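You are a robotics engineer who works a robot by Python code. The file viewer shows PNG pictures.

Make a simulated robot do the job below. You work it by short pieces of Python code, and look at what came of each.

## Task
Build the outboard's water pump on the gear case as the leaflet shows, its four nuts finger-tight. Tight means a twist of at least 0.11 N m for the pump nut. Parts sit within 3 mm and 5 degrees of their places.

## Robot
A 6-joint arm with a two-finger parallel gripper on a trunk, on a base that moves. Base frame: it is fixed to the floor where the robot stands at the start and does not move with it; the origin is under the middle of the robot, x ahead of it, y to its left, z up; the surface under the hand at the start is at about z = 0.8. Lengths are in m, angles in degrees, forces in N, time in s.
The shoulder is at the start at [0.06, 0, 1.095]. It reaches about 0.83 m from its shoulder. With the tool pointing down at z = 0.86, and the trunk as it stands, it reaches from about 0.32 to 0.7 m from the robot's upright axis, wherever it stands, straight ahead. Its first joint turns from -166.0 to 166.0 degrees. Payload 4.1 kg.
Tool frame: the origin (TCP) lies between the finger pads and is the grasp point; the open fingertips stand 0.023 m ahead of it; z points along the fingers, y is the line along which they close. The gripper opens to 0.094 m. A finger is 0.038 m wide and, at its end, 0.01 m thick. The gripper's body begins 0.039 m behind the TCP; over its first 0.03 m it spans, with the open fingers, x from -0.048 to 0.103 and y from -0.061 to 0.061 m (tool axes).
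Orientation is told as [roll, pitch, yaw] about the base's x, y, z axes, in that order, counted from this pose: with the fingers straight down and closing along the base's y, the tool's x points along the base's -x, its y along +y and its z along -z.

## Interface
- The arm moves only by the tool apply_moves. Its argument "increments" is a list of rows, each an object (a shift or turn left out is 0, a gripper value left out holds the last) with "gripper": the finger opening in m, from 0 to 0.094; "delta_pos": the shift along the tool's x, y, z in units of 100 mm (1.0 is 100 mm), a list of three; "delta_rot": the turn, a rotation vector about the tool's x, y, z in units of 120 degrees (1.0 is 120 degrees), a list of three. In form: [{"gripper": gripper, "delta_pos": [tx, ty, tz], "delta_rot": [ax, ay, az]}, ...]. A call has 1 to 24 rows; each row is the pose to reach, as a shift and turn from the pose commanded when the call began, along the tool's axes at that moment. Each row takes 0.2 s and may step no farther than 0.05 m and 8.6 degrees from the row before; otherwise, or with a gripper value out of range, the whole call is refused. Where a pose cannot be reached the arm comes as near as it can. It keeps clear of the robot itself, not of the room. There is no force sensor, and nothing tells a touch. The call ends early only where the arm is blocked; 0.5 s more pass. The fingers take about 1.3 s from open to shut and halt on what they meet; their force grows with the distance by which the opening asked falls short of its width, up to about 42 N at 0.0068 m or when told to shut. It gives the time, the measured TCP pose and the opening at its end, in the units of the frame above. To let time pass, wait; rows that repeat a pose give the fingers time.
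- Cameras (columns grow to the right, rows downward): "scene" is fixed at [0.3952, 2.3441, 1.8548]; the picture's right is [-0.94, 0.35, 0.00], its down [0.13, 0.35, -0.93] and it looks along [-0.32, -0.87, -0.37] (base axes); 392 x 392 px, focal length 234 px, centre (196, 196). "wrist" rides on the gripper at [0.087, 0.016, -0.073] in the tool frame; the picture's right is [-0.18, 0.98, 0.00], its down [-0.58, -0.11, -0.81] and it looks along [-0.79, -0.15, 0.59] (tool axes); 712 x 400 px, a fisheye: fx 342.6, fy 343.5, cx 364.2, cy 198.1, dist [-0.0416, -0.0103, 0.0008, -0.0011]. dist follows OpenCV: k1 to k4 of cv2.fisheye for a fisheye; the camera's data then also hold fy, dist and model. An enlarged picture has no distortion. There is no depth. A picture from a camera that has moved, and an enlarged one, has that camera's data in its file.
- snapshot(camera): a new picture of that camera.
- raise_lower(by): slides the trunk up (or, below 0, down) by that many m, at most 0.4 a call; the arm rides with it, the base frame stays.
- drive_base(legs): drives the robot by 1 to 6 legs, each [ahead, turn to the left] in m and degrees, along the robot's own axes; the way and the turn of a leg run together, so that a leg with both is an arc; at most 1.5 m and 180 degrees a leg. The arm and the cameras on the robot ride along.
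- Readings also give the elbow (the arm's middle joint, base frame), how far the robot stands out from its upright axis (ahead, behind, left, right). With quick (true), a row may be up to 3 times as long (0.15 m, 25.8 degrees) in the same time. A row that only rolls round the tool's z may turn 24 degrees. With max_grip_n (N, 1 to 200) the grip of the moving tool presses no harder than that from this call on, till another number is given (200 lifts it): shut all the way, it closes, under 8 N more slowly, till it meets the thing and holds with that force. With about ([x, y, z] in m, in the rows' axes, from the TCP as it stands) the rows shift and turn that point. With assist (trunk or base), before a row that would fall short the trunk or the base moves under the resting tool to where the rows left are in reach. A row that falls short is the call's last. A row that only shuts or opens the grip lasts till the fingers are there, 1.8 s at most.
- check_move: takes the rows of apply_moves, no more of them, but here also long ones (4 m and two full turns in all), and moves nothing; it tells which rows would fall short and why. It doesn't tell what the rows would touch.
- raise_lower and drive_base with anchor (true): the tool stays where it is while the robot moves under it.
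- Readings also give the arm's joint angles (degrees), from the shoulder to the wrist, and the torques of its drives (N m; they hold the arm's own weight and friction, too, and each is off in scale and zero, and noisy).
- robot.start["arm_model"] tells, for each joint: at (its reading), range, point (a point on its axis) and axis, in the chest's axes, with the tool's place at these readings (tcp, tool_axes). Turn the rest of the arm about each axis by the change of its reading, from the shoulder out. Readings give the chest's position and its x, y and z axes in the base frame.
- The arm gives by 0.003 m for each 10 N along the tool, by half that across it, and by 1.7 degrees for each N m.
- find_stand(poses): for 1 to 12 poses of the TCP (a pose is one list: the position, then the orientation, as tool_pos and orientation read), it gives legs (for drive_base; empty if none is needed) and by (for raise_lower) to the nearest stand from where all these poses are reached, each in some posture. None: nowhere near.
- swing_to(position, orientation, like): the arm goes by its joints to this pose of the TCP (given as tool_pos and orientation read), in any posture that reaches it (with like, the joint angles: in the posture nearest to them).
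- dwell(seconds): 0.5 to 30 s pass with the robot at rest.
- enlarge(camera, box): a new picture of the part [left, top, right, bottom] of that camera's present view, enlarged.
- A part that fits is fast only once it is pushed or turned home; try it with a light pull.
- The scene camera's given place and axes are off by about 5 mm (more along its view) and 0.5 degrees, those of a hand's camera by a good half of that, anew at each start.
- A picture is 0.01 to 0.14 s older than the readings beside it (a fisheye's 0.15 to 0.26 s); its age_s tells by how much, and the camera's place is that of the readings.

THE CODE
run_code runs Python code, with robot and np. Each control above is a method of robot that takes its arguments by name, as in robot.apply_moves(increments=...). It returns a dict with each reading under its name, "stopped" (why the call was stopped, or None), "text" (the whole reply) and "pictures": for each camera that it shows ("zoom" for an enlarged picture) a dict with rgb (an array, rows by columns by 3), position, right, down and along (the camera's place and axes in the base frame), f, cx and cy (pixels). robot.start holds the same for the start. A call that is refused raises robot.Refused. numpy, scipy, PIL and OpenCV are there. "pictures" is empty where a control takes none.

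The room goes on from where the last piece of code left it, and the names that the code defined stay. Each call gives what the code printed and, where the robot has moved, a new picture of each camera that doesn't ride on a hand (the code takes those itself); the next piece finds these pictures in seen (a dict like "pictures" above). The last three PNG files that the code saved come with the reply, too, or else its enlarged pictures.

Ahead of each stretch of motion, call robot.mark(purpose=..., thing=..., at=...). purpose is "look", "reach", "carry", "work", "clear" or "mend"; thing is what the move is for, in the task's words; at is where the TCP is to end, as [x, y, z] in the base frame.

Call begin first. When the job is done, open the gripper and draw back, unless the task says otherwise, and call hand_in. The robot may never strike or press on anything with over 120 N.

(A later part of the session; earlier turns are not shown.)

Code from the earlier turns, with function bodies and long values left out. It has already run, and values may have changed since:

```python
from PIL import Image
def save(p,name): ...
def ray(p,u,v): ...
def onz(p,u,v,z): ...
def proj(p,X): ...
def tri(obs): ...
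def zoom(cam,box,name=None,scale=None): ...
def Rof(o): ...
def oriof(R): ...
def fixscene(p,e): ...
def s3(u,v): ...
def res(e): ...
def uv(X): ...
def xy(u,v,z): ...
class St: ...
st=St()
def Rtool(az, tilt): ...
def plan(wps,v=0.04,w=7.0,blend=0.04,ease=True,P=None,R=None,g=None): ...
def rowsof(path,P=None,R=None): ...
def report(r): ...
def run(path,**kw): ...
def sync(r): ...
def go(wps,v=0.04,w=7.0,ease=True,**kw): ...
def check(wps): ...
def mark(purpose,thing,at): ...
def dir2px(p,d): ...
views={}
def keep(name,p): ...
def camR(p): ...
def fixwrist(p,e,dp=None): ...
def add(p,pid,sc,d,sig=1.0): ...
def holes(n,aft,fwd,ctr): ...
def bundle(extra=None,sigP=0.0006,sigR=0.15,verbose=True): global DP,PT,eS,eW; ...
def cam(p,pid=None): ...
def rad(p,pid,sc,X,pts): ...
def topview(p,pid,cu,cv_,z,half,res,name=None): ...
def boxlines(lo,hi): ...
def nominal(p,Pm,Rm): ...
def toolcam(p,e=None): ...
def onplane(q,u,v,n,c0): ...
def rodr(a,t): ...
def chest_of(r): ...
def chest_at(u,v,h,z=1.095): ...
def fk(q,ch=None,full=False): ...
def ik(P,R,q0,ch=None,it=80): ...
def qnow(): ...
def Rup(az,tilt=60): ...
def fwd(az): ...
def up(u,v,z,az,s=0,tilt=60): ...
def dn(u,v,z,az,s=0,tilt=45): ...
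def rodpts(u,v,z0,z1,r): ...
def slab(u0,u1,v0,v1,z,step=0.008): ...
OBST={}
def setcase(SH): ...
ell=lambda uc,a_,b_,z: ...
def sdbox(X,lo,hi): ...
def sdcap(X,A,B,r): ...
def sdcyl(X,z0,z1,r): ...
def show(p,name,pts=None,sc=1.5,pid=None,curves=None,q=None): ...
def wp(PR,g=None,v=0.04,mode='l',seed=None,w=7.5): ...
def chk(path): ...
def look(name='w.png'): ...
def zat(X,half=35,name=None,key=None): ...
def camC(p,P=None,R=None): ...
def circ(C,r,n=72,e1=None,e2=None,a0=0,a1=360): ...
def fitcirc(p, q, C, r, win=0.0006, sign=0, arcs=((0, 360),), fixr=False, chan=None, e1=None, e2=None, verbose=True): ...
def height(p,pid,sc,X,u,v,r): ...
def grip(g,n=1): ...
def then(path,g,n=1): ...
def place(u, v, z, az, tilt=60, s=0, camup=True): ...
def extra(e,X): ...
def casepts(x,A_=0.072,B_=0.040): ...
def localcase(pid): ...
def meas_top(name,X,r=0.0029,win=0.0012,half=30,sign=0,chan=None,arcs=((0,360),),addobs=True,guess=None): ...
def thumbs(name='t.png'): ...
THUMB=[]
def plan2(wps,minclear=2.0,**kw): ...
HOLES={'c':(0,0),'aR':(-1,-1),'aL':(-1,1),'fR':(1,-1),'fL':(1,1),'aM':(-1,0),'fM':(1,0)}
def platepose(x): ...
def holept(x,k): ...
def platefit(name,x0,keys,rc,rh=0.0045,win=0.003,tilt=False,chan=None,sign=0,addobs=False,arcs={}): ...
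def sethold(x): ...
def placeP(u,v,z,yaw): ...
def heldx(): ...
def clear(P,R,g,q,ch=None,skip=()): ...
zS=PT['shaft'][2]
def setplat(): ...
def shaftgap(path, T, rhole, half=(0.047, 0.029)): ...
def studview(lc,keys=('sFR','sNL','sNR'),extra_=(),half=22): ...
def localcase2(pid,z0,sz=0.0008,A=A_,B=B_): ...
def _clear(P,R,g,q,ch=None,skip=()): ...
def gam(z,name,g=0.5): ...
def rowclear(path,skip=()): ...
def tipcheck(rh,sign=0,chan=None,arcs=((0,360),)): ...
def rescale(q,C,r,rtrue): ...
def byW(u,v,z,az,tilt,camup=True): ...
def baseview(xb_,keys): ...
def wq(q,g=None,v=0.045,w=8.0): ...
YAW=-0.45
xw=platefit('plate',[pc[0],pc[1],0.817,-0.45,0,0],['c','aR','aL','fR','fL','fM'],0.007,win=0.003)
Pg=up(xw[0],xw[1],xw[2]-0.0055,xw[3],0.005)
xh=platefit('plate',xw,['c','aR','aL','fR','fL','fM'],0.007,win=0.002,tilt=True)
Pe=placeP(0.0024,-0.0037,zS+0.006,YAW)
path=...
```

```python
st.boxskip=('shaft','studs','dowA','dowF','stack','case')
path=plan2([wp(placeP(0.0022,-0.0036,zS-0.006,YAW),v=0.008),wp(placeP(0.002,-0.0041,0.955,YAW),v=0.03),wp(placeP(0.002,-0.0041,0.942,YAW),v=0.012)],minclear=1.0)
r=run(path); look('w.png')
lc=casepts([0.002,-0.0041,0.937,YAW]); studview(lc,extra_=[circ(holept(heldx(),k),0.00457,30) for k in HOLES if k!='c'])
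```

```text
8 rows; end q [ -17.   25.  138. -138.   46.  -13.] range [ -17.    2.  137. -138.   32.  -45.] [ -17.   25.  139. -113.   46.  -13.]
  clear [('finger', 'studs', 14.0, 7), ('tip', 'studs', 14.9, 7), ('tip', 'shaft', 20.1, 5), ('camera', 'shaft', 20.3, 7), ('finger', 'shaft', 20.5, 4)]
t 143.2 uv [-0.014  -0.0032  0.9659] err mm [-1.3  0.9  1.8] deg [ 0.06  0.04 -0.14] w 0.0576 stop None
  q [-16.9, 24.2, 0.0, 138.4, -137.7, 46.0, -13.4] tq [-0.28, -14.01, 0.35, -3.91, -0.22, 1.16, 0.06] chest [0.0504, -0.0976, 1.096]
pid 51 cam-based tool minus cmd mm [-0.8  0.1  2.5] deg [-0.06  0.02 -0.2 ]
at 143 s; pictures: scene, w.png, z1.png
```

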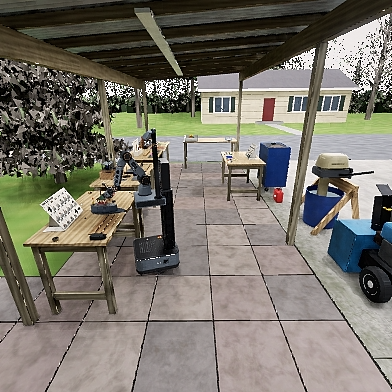

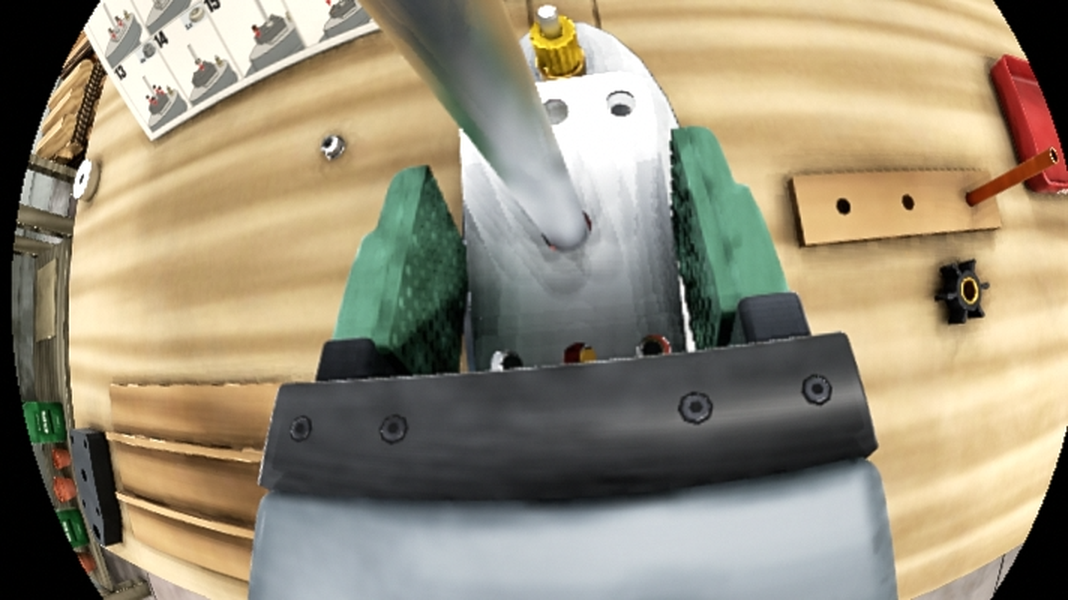

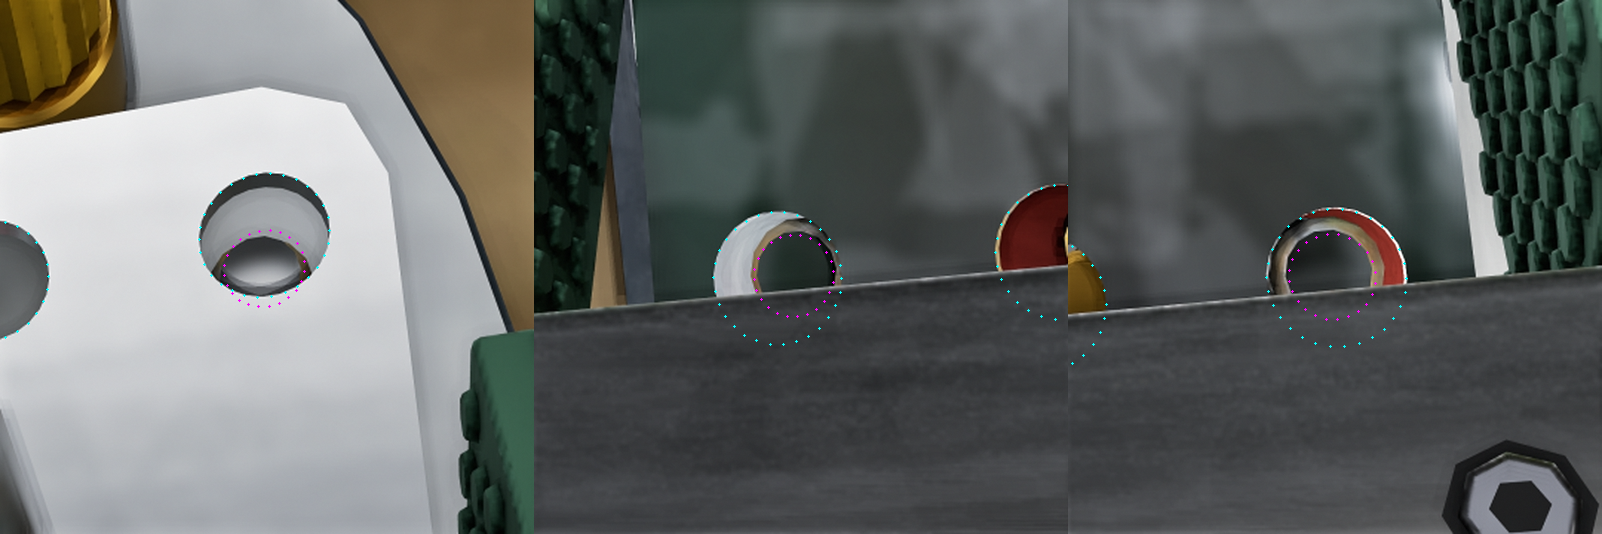

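```python
Pe=placeP(0.002,-0.0042,0.8990,YAW)
path=plan2([wp(placeP(0.002,-0.0042,0.932,YAW),v=0.005),wp(placeP(0.002,-0.0042,0.907,YAW),v=0.014),wp(Pe,v=0.005)],minclear=0.8)
r=run(path); look('w.png'); zoom('scene',[96,194,116,214],'s.png')
```

```text
8 rows; end q [ -17.   34.  136. -142.   52.   -7.] range [ -17.   25.  136. -142.   47.  -13.] [ -17.   34.  138. -138.   52.   -7.]
  clear [('tip', 'stack', 2.0, 7), ('finger', 'studs', 2.2, 3), ('block', 'studs', 2.2, 6), ('body', 'studs', 8.7, 7), ('tip', 'studs', 10.8, 2)]
t 145.3 uv [-0.0136 -0.003   0.9224] err mm [-0.9  1.3  1.3] deg [ 0.06  0.04 -0.14] w 0.0576 stop None
  q [-16.9, 33.1, 0.0, 136.7, -141.8, 51.5, -7.2] tq [-0.68, -14.49, 0.3, -2.79, -0.05, 1.27, 0.06] chest [0.0504, -0.0976, 1.096]
pid 52 cam-based tool minus cmd mm [-2.5  0.1  1.9] deg [-0.04  0.09 -0.16]
at 145 s; pictures: scene, w.png, s.png
```

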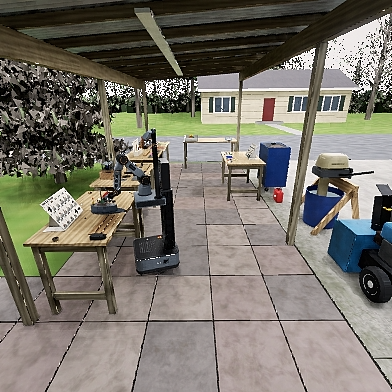

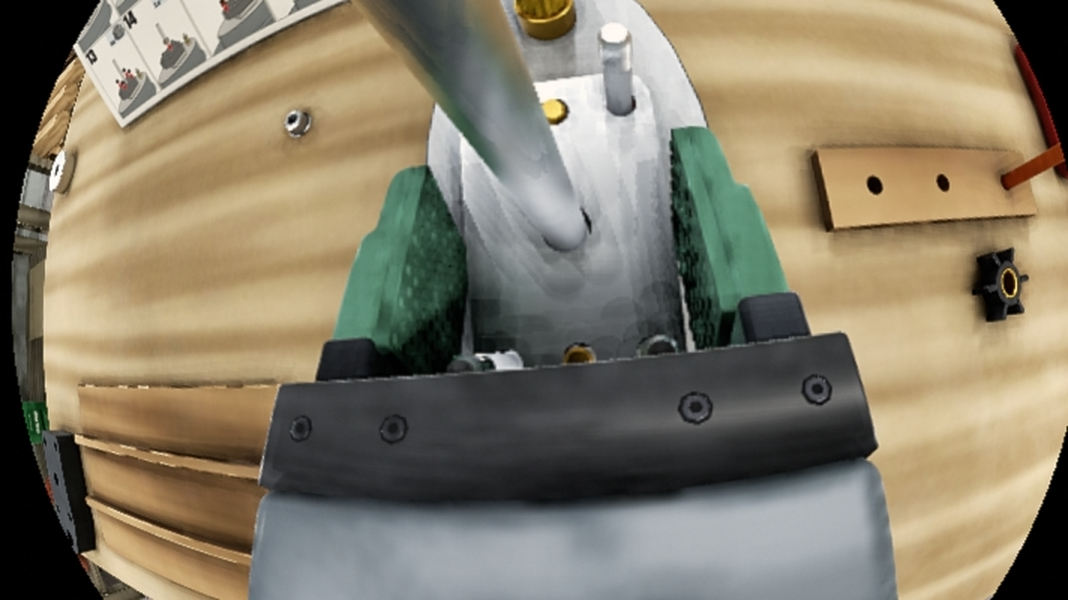

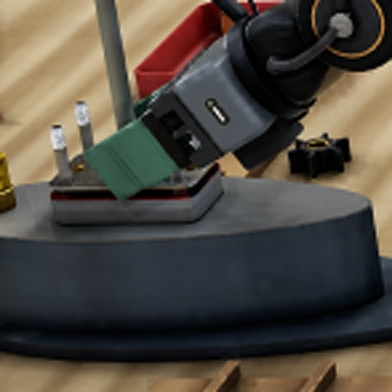

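```python
baseview(heldx(),['fR','fM','aM','aR'])
```

```text
at 145 s; pictures: z1.png
```

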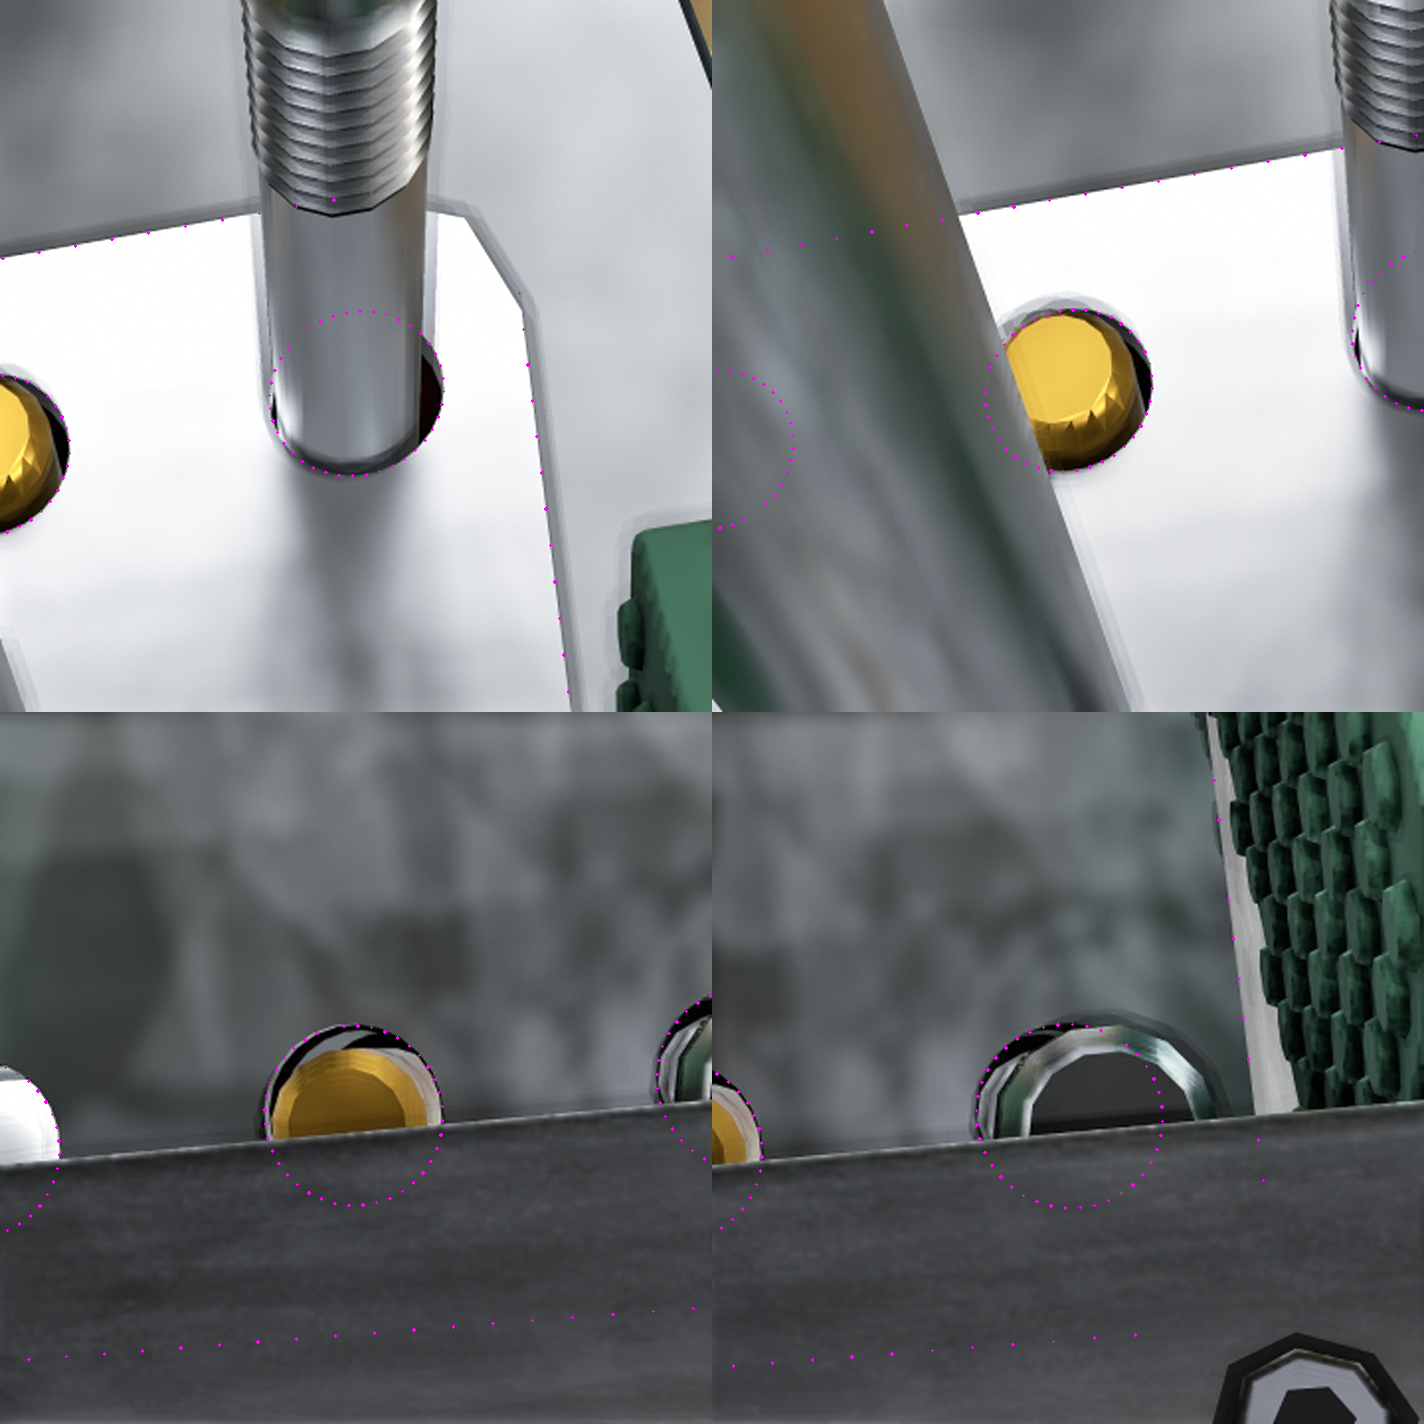

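```python
mark('clear','wear plate',st.P-0.058*st.R[:,2]); r=run(grip(0.068)); look('w0.png'); zoom('scene',[96,194,116,214],'s.png')
L=Image.open('leaf.png'); print(L.size)
sx=L.size[0]/2100
a=L.crop([int(v*sx) for v in (1130,690,1330,890)]).resize((600,600),Image.LANCZOS); b=L.crop([int(v*sx) for v in (1460,700,1660,900)]).resize((600,600),Image.LANCZOS); c=L.crop([int(v*sx) for v in (1300,545,1400,645)]).resize((600,600),Image.LANCZOS)
Image.fromarray(np.hstack([np.array(i) for i in (a,b,c)])).save('z1.png'); print([k for k in views])
```

```text
t 146.0 uv [-0.0132 -0.0029  0.9222] err mm [-0.5  1.3  1.1] deg [ 0.06  0.04 -0.14] w 0.0678 stop None
  q [-16.9, 33.2, 0.0, 136.6, -141.9, 51.6, -7.2] tq [-0.69, -14.33, 0.01, -2.84, -0.1, 1.03, -0.01] chest [0.0502, -0.0976, 1.096]
pid 53 cam-based tool minus cmd mm [-2.1  0.2  1.6] deg [-0.05  0.06 -0.17]
(2100, 1400)
['L_studs', 'L_plates', 'L_far', 'fL', 'fR', 'B_studs', 'brass_pre', 'f45', 'brass_grip', 'rod1', 'rod1s', 'rod1n', 'rod2', 'tmp', 'rod3', 'y_pre', 'y_base', 'y_grip', 'y_rod', 'y_in', 'g_pre', 'g_top', 'g_right', 'g_nuts', 'sv_sFR', 'sv_sNL', 'sv_sNR', 'b1_pre', 'b1_dow', 'b1_grip', 'b1_top', 'b1_low', 'b1_rel', 'b1_press', 'nutB_1', 'b2_pre', 'b2_grip', 'nutB_2', 'b2_rel', 'd2_pre', 'imp_1', 'd2_grip', 'd2_hole', 'h_aR', 'h_fR', 'h_fM', 'h_c', 'd2_in', 'd1_pre', 'imp_2', 'd1_grip', 'tmp2', 'h_aL', 'h_fL', 'd1_in', 'h_aM']
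at 146 s; pictures: scene, w0.png, s.png, z1.png
```

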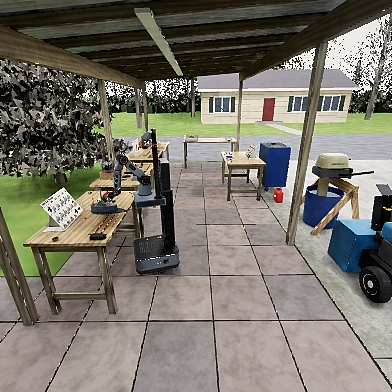

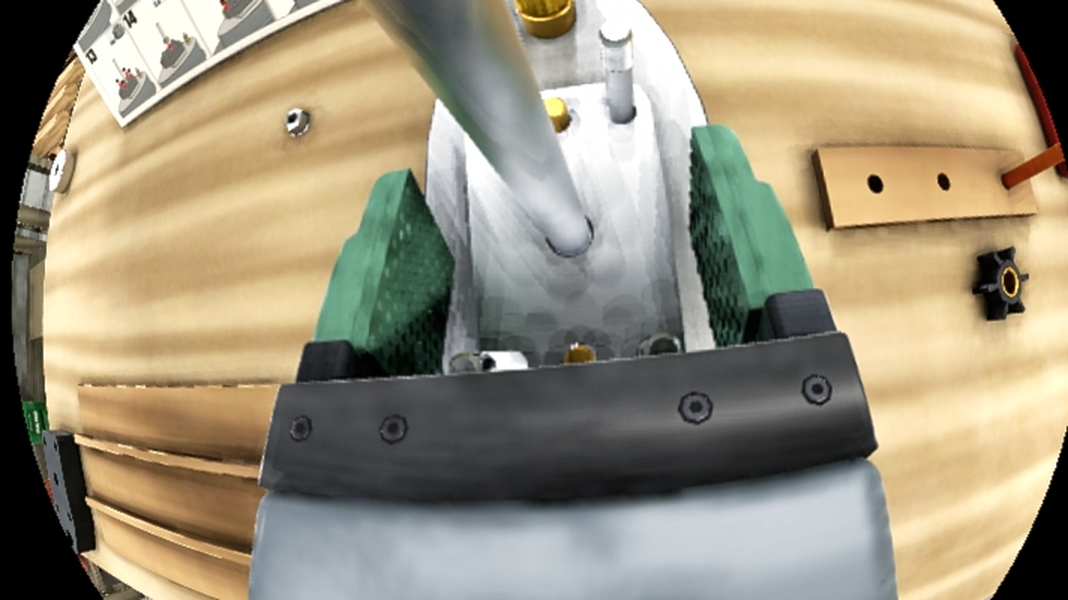

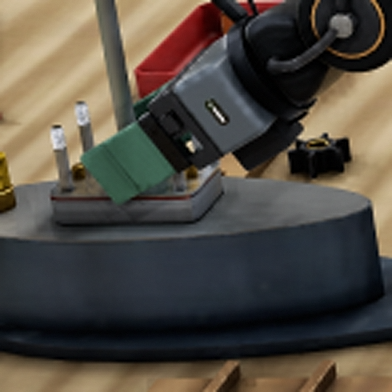

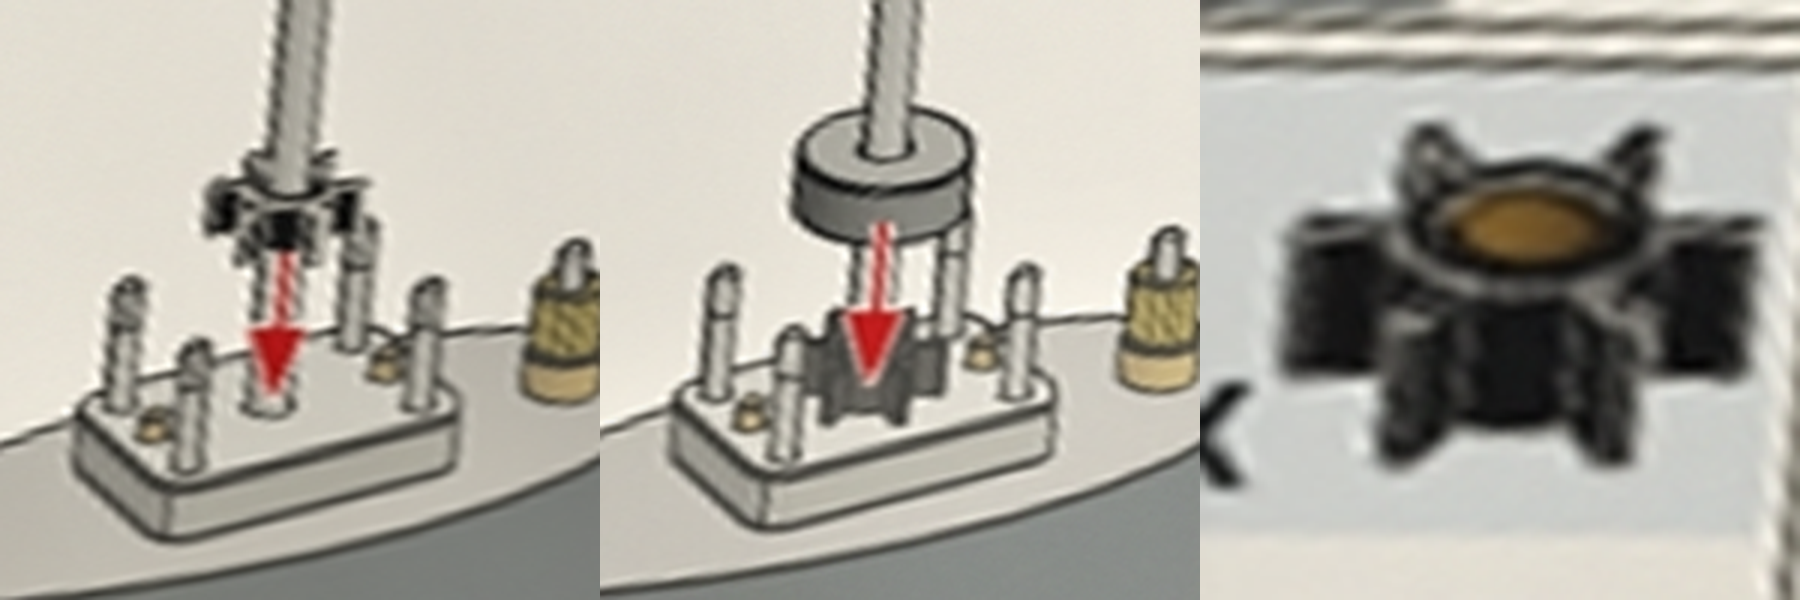

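```python
st.box=None
OBST['stack']=[(x,y,0.8935,r_) for x,y,z_,r_ in OBST['stack']]
P0,R0_=st.P.copy(),st.R.copy()
back=(P0-0.058*R0_[:,2]+[0,0,0.004],R0_)
ic=np.array([-0.0295,-0.240,0.8166])
pre=up(ic[0],ic[1],ic[2]+0.026,-58,0.0)
mid=up(-0.065,-0.09,0.935,-22,0)
mid2=up(-0.04,-0.21,0.89,-52,0)
path=plan2([wp(back,0.068,v=0.025),wp(mid,0.064,v=0.035),wp(mid2,0.058,v=0.04),wp(pre,0.058,v=0.03)],minclear=0.5)
rowclear(path); chk(path)
```

```text
IK miss 0.0004 [ -22.   23.  147. -128.   53.   -9.]
IK miss 0.0057 [ -21.   22.  147. -125.   54.  -10.]
IK miss 0.0102 [ -21.   21.  147. -122.   54.  -10.]
IK miss 0.014 [ -20.   21.  147. -119.   54.  -11.]
IK miss 0.017 [ -19.   20.  147. -117.   55.  -11.]
IK miss 0.0106 [ -17.   22.  147. -116.   55.  -10.]
IK miss 0.0033 [ -15.   23.  147. -114.   56.  -10.]
  follow miss row 4 0.0079 [ -21.   22.  147. -124.   54.  -10.]
  follow miss row 5 0.0123 [ -19.   21.  147. -118.   55.  -10.]
  follow miss row 6 0.0043 [ -15.   23.  147. -115.   56.  -10.]
13 rows; end q [   4.   45.  131. -107.   59.   -4.] range [ -22.   21.  131. -141.   52.  -10.] [   4.   45.  147. -107.   59.   -4.]
  clear [('tip', 'studs', 5.7, 2), ('tip', 'stack', 6.2, 0), ('finger', 'studs', 9.7, 0), ('block', 'studs', 11.3, 0), ('body', 'studs', 15.8, 0)]
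7:6tip-stack 19:10fin-studs 23:6tip-studs 21:6tip-studs 28:9tip-studs 29:20tip-studs 30:46fin-studs 32:58bod-studs 32:69bod-studs 31:71tip-tube 30:46tip-tube 22:32tip-tube 9:25tip-imp
would fall short: row 5, 6, 7 (row 5: joint 3 at its end (1 is at the shoulder); short by 0.021 m and 5.0 degrees; another posture of the arm reaches the last pose; with assist the robot looks for a place from which the rows are in reach)
at 146 s; pictures: scene
```

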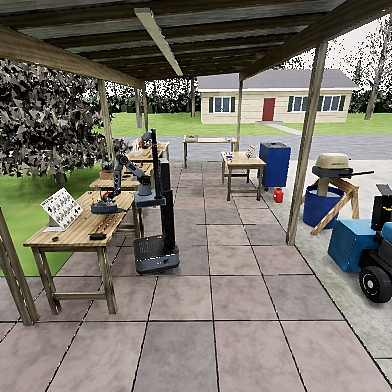

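```python
mid=up(-0.04,-0.085,0.925,-28,0)
mid2=up(-0.03,-0.21,0.885,-54,0)
path=plan2([wp(back,0.068,v=0.025),wp(mid,0.064,v=0.035,mode='j'),wp(mid2,0.058,v=0.04),wp(pre,0.058,v=0.03)],minclear=0.5)
rowclear(path); chk(path)
```

```text
14 rows; end q [   4.   45.  131. -107.   59.   -4.] range [ -22.   24.  131. -141.   52.  -13.] [   4.   45.  145. -104.   59.   -4.]
  clear [('tip', 'studs', -3.3, 5), ('finger', 'studs', 1.1, 6), ('tip', 'stack', 5.7, 0), ('block', 'studs', 11.0, 0), ('body', 'studs', 15.1, 0)]
Traceback (most recent call last):
  File "code106", line 3, in <module>
    path=plan2([wp(back,0.068,v=0.025),wp(mid,0.064,v=0.035,mode='j'),wp(mid2,0.058,v=0.04),wp(pre,0.058,v=0.03)],minclear=0.5)
  File "code28", line 18, in plan2
    assert not bad,bad
           ^^^^^^^
AssertionError: [(('tip', 'studs'), (-3.3, 5))]
at 146 s; pictures: none, as the robot has not moved
```

```python
back=up(-0.046,-0.004,0.940,-2,0)
b0=(P0-0.03*R0_[:,2]+[0,0,0.003],R0_)
mid=up(-0.035,-0.085,0.945,-28,0)
mid2=up(-0.03,-0.21,0.89,-54,0)
path=plan2([wp(b0,0.068,v=0.025),wp(back,0.068,v=0.025),wp(mid,0.064,v=0.035,mode='j'),wp(mid2,0.058,v=0.04),wp(pre,0.058,v=0.03)],minclear=0.5)
rowclear(path); chk(path)
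```

```text
14 rows; end q [   4.   45.  131. -107.   59.   -4.] range [ -22.   21.  131. -141.   51.  -18.] [   4.   45.  144. -104.   59.   -4.]
  clear [('tip', 'studs', 0.3, 3), ('tip', 'stack', 5.8, 0), ('finger', 'studs', 9.7, 0), ('block', 'studs', 11.0, 0), ('body', 'studs', 15.2, 0)]
Traceback (most recent call last):
  File "code107", line 5, in <module>
    path=plan2([wp(b0,0.068,v=0.025),wp(back,0.068,v=0.025),wp(mid,0.064,v=0.035,mode='j'),wp(mid2,0.058,v=0.04),wp(pre,0.058,v=0.03)],minclear=0.5)
  File "code28", line 18, in plan2
    assert not bad,bad
           ^^^^^^^
AssertionError: [(('tip', 'studs'), (0.3, 3))]
at 146 s; pictures: none, as the robot has not moved
```

```python
back=up(-0.044,-0.004,0.953,-2,0)
mid=up(-0.035,-0.085,0.952,-28,0)
path=plan2([wp(b0,0.068,v=0.025),wp(back,0.068,v=0.025),wp(mid,0.064,v=0.035,mode='j'),wp(mid2,0.058,v=0.04),wp(pre,0.058,v=0.03)],minclear=0.5)
rowclear(path); chk(path)
```

```text
14 rows; end q [   4.   45.  131. -107.   59.   -4.] range [ -22.   19.  131. -141.   49.  -19.] [   4.   45.  144. -104.   59.   -4.]
  clear [('tip', 'shaft', 5.6, 5), ('tip', 'stack', 6.0, 0), ('tip', 'studs', 9.2, 3), ('finger', 'studs', 9.7, 0), ('block', 'studs', 11.2, 0)]
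7:6tip-stack 17:10fin-studs 24:10tip-studs 19:9tip-studs 17:12tip-shaft 22:6tip-shaft 23:20tip-studs 29:32fin-studs 37:40bod-studs 39:54bod-studs 36:66tip-tube 32:42tip-tube 21:31tip-tube 8:25tip-imp
every row is in reach
at 146 s; pictures: scene
```

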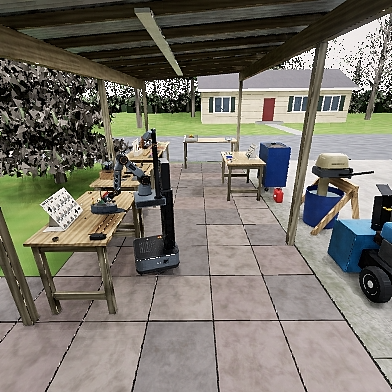

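```python
back=up(-0.047,-0.004,0.953,-2,0); mid=up(-0.039,-0.085,0.952,-28,0)
path=plan2([wp(b0,0.068,v=0.025),wp(back,0.068,v=0.025),wp(mid,0.064,v=0.035,mode='j'),wp(mid2,0.058,v=0.04),wp(pre,0.058,v=0.03)],minclear=4); chk(path)
assert st.qend is not None
mark('reach','impeller',pre[0]); r=run(path); look('w.png'); zoom('scene',[96,194,116,214],'s.png')
z=zat(xy(*ic),75,key='imp_pre'); gam(z,'z1.png',0.55)
```

```text
14 rows; end q [   4.   45.  131. -107.   59.   -4.] range [ -22.   19.  131. -141.   49.  -19.] [   4.   45.  144. -104.   59.   -4.]
  clear [('tip', 'stack', 6.0, 0), ('tip', 'shaft', 7.6, 5), ('finger', 'studs', 9.7, 0), ('tip', 'studs', 9.7, 1), ('block', 'studs', 11.2, 0)]
every row is in reach
t 149.3 uv [-0.0364 -0.2311  0.8729] err mm [-1.3  0.   2.3] deg [ 0.09  0.07 -0.13] w 0.0576 stop None
  q [4.2, 44.1, 0.0, 131.7, -106.9, 58.6, -4.7] tq [-0.65, -15.66, 0.24, -1.36, -0.06, 0.96, -0.05] chest [0.0502, -0.0976, 1.096]
pid 54 cam-based tool minus cmd mm [0.3 0.5 2.2] deg [ 0.03  0.1  -0.13]
at 149 s; pictures: scene, w.png, s.png, z1.png
```

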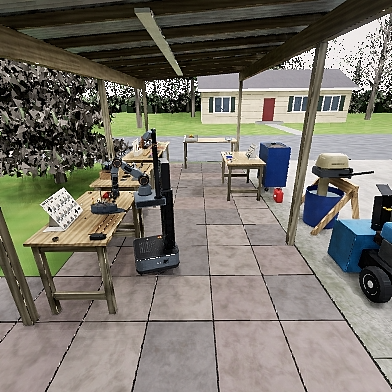

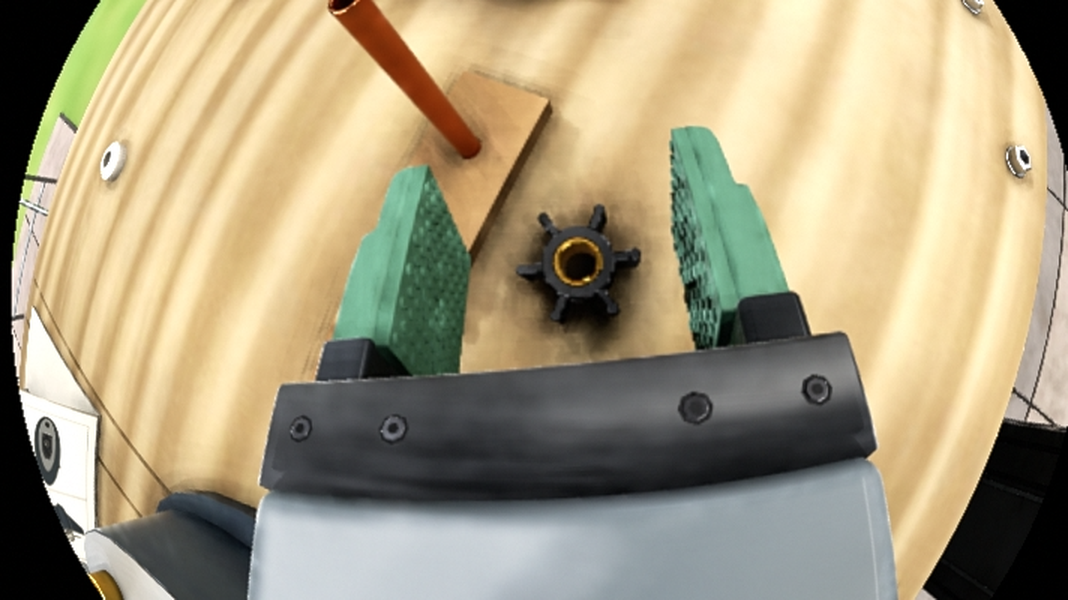

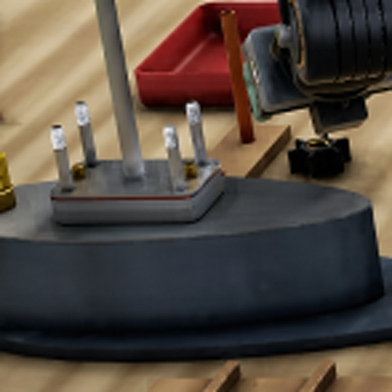

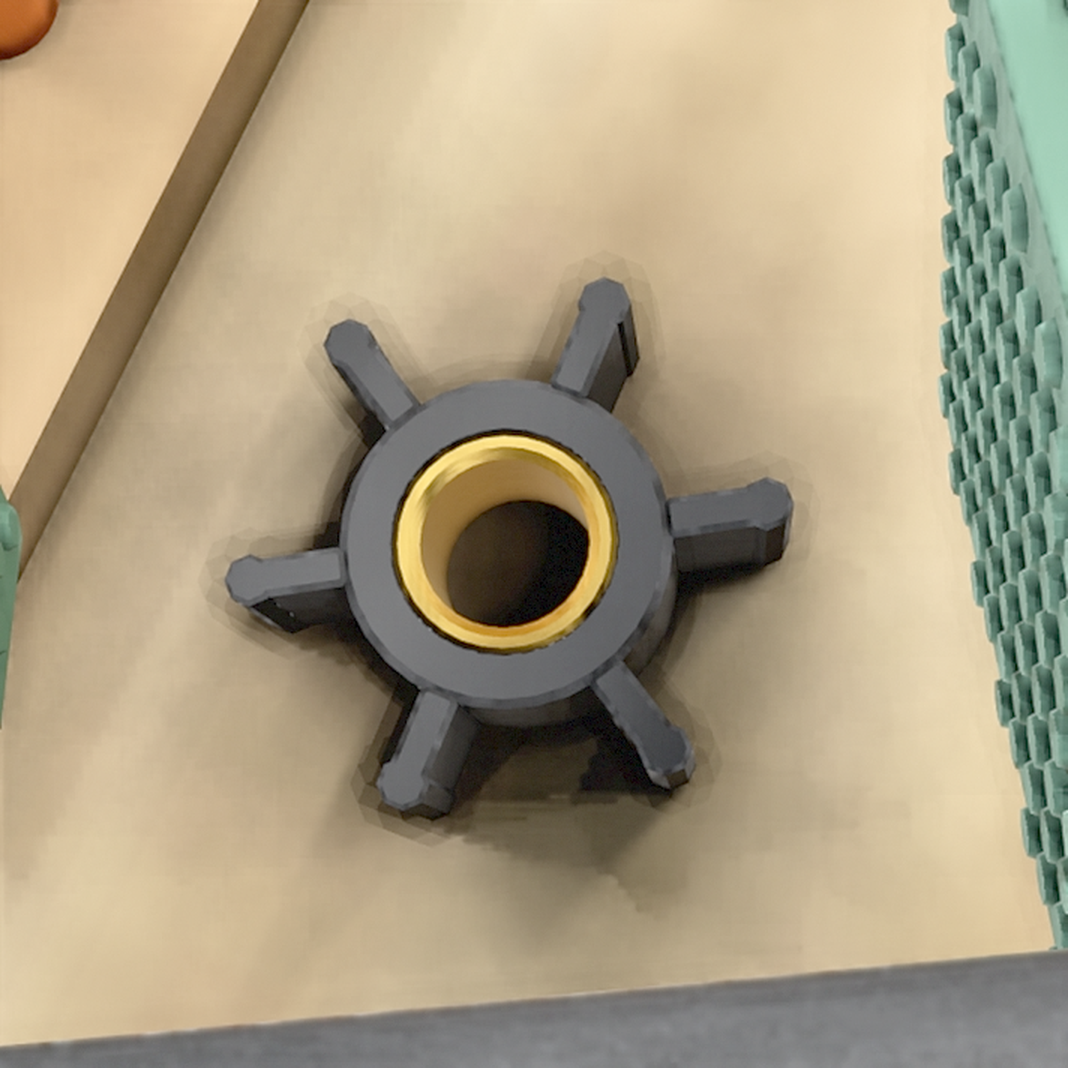

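```python
z=views['imp_pre']; q=camC(z)
def unp(q,px,zz):
    px=np.atleast_2d(px).astype(float); d=np.c_[(px[:,0]-q['cx'])/q['f'],(px[:,1]-q['cy'])/q['f'],np.ones(len(px))]@np.array([q['right'],q['down'],q['along']])
    return np.array(q['position'])+d*((zz-q['position'][2])/d[:,2])[:,None]
k=z['rgb'].shape[0]/1068; print(z['rgb'].shape)
tips=np.array([[604,299],[770,498],[672,751],[403,789],[247,581],[346,339]])*k
X=unp(q,tips,0.8166); print('reproj',abs(proj(q,X)-tips).max())
U=np.array([uv(x) for x in X]); c0=U.mean(0); d=U-c0; print((c0*1000).round(2),np.hypot(d[:,0],d[:,1])*1000,np.degrees(np.arctan2(d[:,1],d[:,0])))
C1,r1=fitcirc(z,q,xy(*c0),0.008,win=0.0008,sign=-1,chan=[1,0.5,-1])
C2,r2=fitcirc(z,q,xy(c0[0],c0[1],0.799),0.006,win=0.0008,sign=1,chan=[1,0.5,-1],arcs=((-130,80),))
show(z,'z1.png',q=q,curves=[circ(C1,r1,36),circ(C2,r2,36),circ(C1,0.0205,72)])
```

```text
(712, 712, 3)
reproj 3.979039320256561e-13
[ -28.84 -240.14  816.6 ] [19.5507 19.6014 19.844  19.8279 19.636  19.8127] [ -86.0598 -145.5917  154.1297   93.9521   33.8816  -26.3858]
circle [ -28.76 -240.09  816.6 ] dia 15.89 n 120 mad mm 0.011
circle [ -28.62 -240.14  799.  ] dia 12.79 n 64 mad mm 0.012
at 149 s; pictures: z1.png
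```

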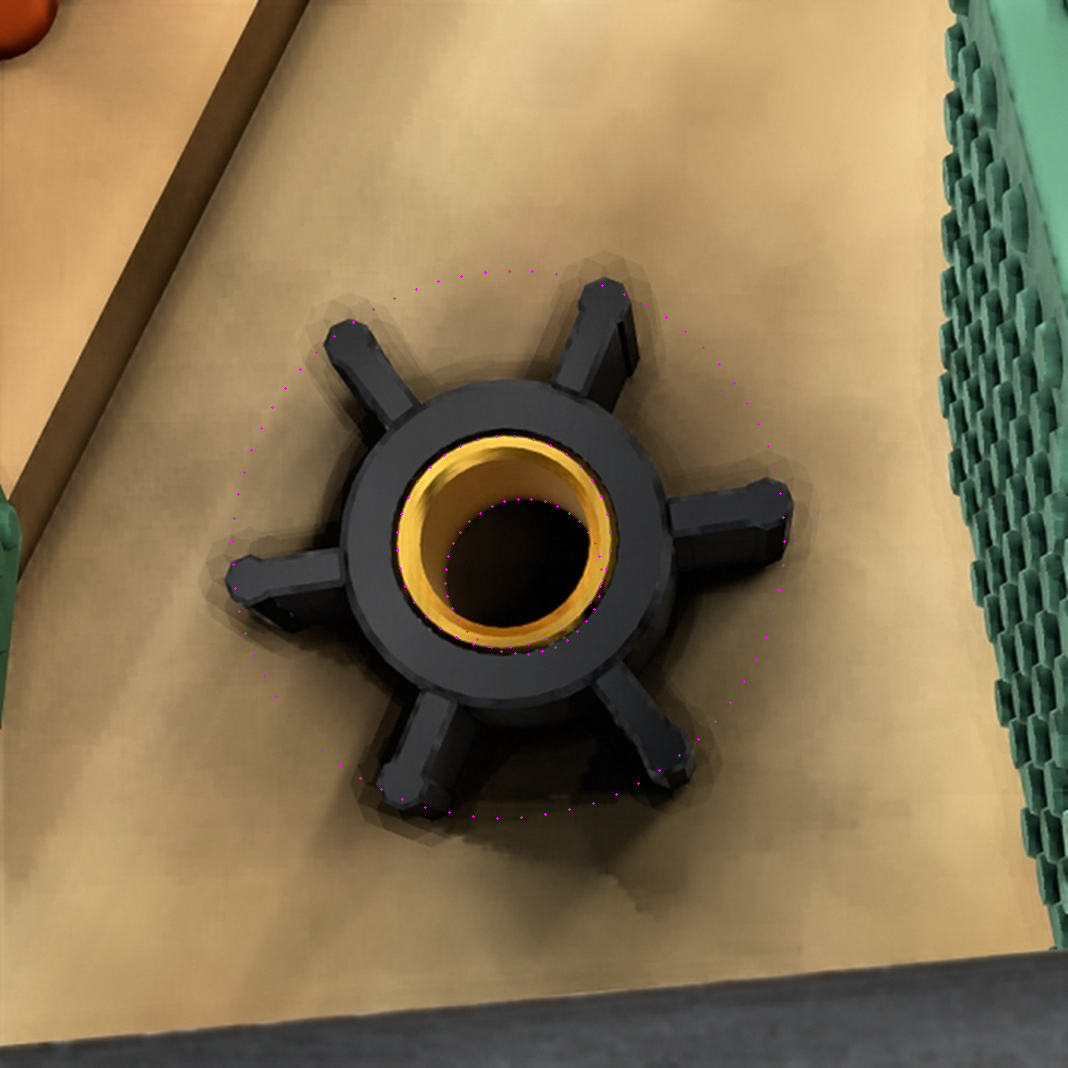

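```python
ic=uv(C1)
Pg=up(ic[0],ic[1],ic[2]-0.0075,-56,0.0)
path=plan2([wp(Pg,0.054,v=0.014)],skip=('imp',),minclear=1)
mark('reach','impeller',Pg[0]); r=run(then(path,0.0385)); look('w.png')
z=zat(xy(*ic),90,key='imp_grip'); q=camC(z)
C1,r1=fitcirc(z,q,xy(*ic),0.008,win=0.0012,sign=-1,chan=[1,0.5,-1])
C2,r2=fitcirc(z,q,xy(ic[0],ic[1],0.799),0.0064,win=0.0008,sign=1,chan=[1,0.5,-1],arcs=((-130,50),))
show(z,'z1.png',q=q,curves=[circ(C1,r1,36),circ(C2,r2,36),circ(C1,0.021,72)])
```

```text
5 rows; end q [   4.   51.  129. -112.   60.    1.] range [   4.   45.  129. -112.   59.   -4.] [   4.   51.  131. -108.   60.    1.]
  clear [('tip', 'holder', 6.8, 4), ('tip', 'bench', 11.3, 4), ('bump', 'bench', 17.2, 4), ('finger', 'holder', 18.3, 4), ('tip', 'tube', 27.3, 0)]
t 151.6 uv [-0.0355 -0.2288  0.8383] err mm [-0.9  2.7  1.2] deg [0.07 0.12 0.09] w 0.0415 stop None
  q [4.5, 50.9, 0.0, 129.5, -111.9, 60.2, 0.3] tq [-0.8, -15.4, 0.14, -1.66, 0.09, 1.06, -0.03] chest [0.0503, -0.0977, 1.096]
pid 55 cam-based tool minus cmd mm [-0.7  2.2  1.5] deg [-0.02  0.17  0.04]
circle [ -27.93 -241.16  816.6 ] dia 15.88 n 120 mad mm 0.013
circle [ -27.68 -241.12  799.  ] dia 12.81 n 58 mad mm 0.019
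at 152 s; pictures: scene, w.png, z1.png
```

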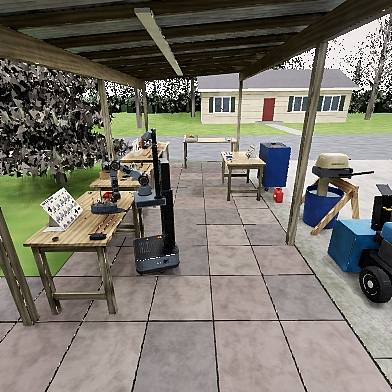

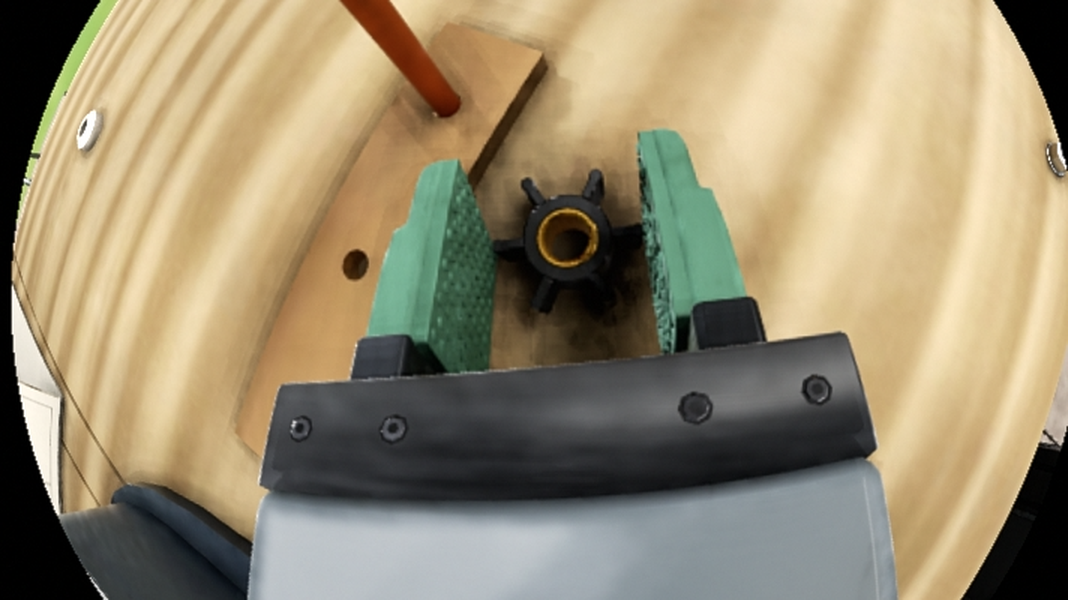

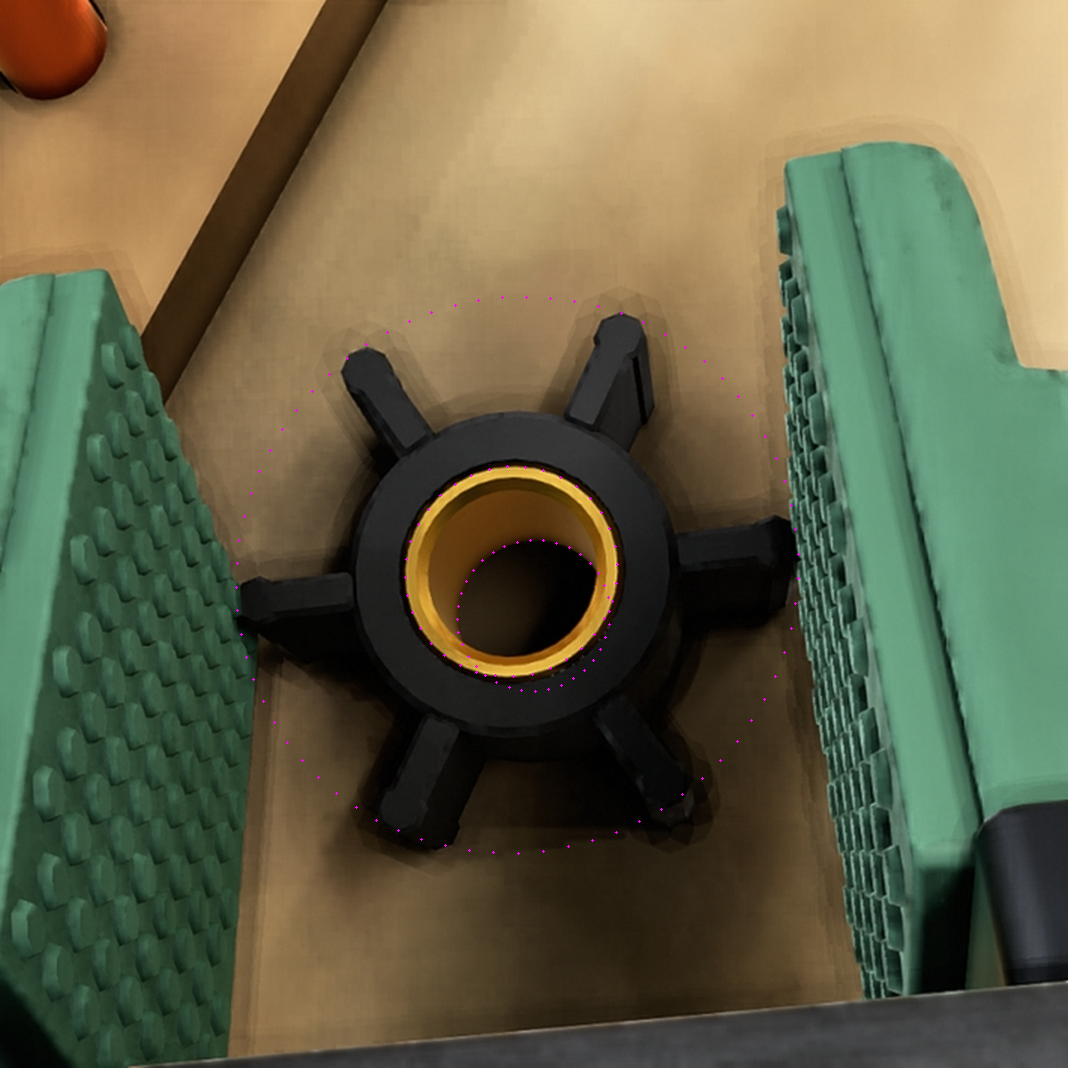

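```python
xi=np.r_[uv(C1),-56,0,0]; sethold(xi); OBST.pop('imp'); st.box=((-0.019,-0.019,-0.018),(0.019,0.019,0)); st.boxskip=()
Pe=placeP(0.0022,-0.0038,zS+0.022,YAW)
path=plan2([wp((st.P+[0,0,0.05],st.R),v=0.028),wp(placeP(-0.02,-0.16,zS-0.06,-42),v=0.045),wp(placeP(-0.005,-0.06,zS+0.036,-16),v=0.04),wp(placeP(0.0022,-0.0038,zS+0.036,YAW),v=0.03),wp(Pe,v=0.012)],minclear=1.5)
rowclear(path); print(shaftgap(path,0.018,0.0064,(0.021,0.021))); chk(path)
```

```text
14 rows; end q [ -17.    0.  135. -108.   31.  -50.] range [ -17.   -2.  130. -112.   30.  -57.] [  4.  50. 139. -94.  60.  -0.]
  clear [('part', 'shaft', 1.7, 13), ('part', 'holder', 10.6, 0), ('tip', 'holder', 15.2, 0), ('tip', 'bench', 19.1, 0), ('tip', 'shaft', 20.4, 13)]
8:11par-holde 20:20par-holde 33:35par-tube 41:49par-tube 45:71par-tube 44:81bod-shaft 41:67bod-shaft 39:51bod-shaft 39:43fin-shaft 32:29tip-shaft 26:16par-shaft 17:11par-shaft 8:5par-shaft 3:2par-shaft
4.0
every row is in reach
at 152 s; pictures: scene
```

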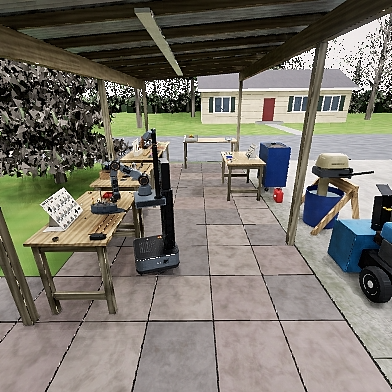

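```python
mark('carry','impeller',placeP(0.002,-0.004,0.928,YAW)[0]); r=run(path); look('w.png')
H=st.P+st.R@st.hold
z=zat(H-[0,0,0.008],45,key='imp_top'); q=camC(z)
C1,r1=fitcirc(z,q,H,0.008,win=0.0008,sign=-1,chan=[1,0.5,-1])
show(z,'z1.png',q=q,curves=[circ(C1,r1,36),circ(C1-[0,0,0.0176],0.0064,36),circ(xy(0.0022,-0.0038,zS-0.001),0.00446,60)])
```

```text
t 154.8 uv [-0.0117 -0.0033  1.1079] err mm [-2.1  0.5  2.3] deg [-0.11  0.15 -0.15] w 0.0415 stop None
  q [-16.8, -0.2, 0.0, 135.1, -107.3, 30.6, -51.5] tq [-0.21, -10.28, 0.38, -6.07, -0.53, 0.6, 0.03] chest [0.0502, -0.0977, 1.096]
pid 56 cam-based tool minus cmd mm [-1.8  0.1  1.9] deg [-0.23  0.12 -0.05]
circle [   2.18   -3.82 1085.17] dia 15.87 n 120 mad mm 0.011
at 155 s; pictures: scene, w.png, z1.png
```

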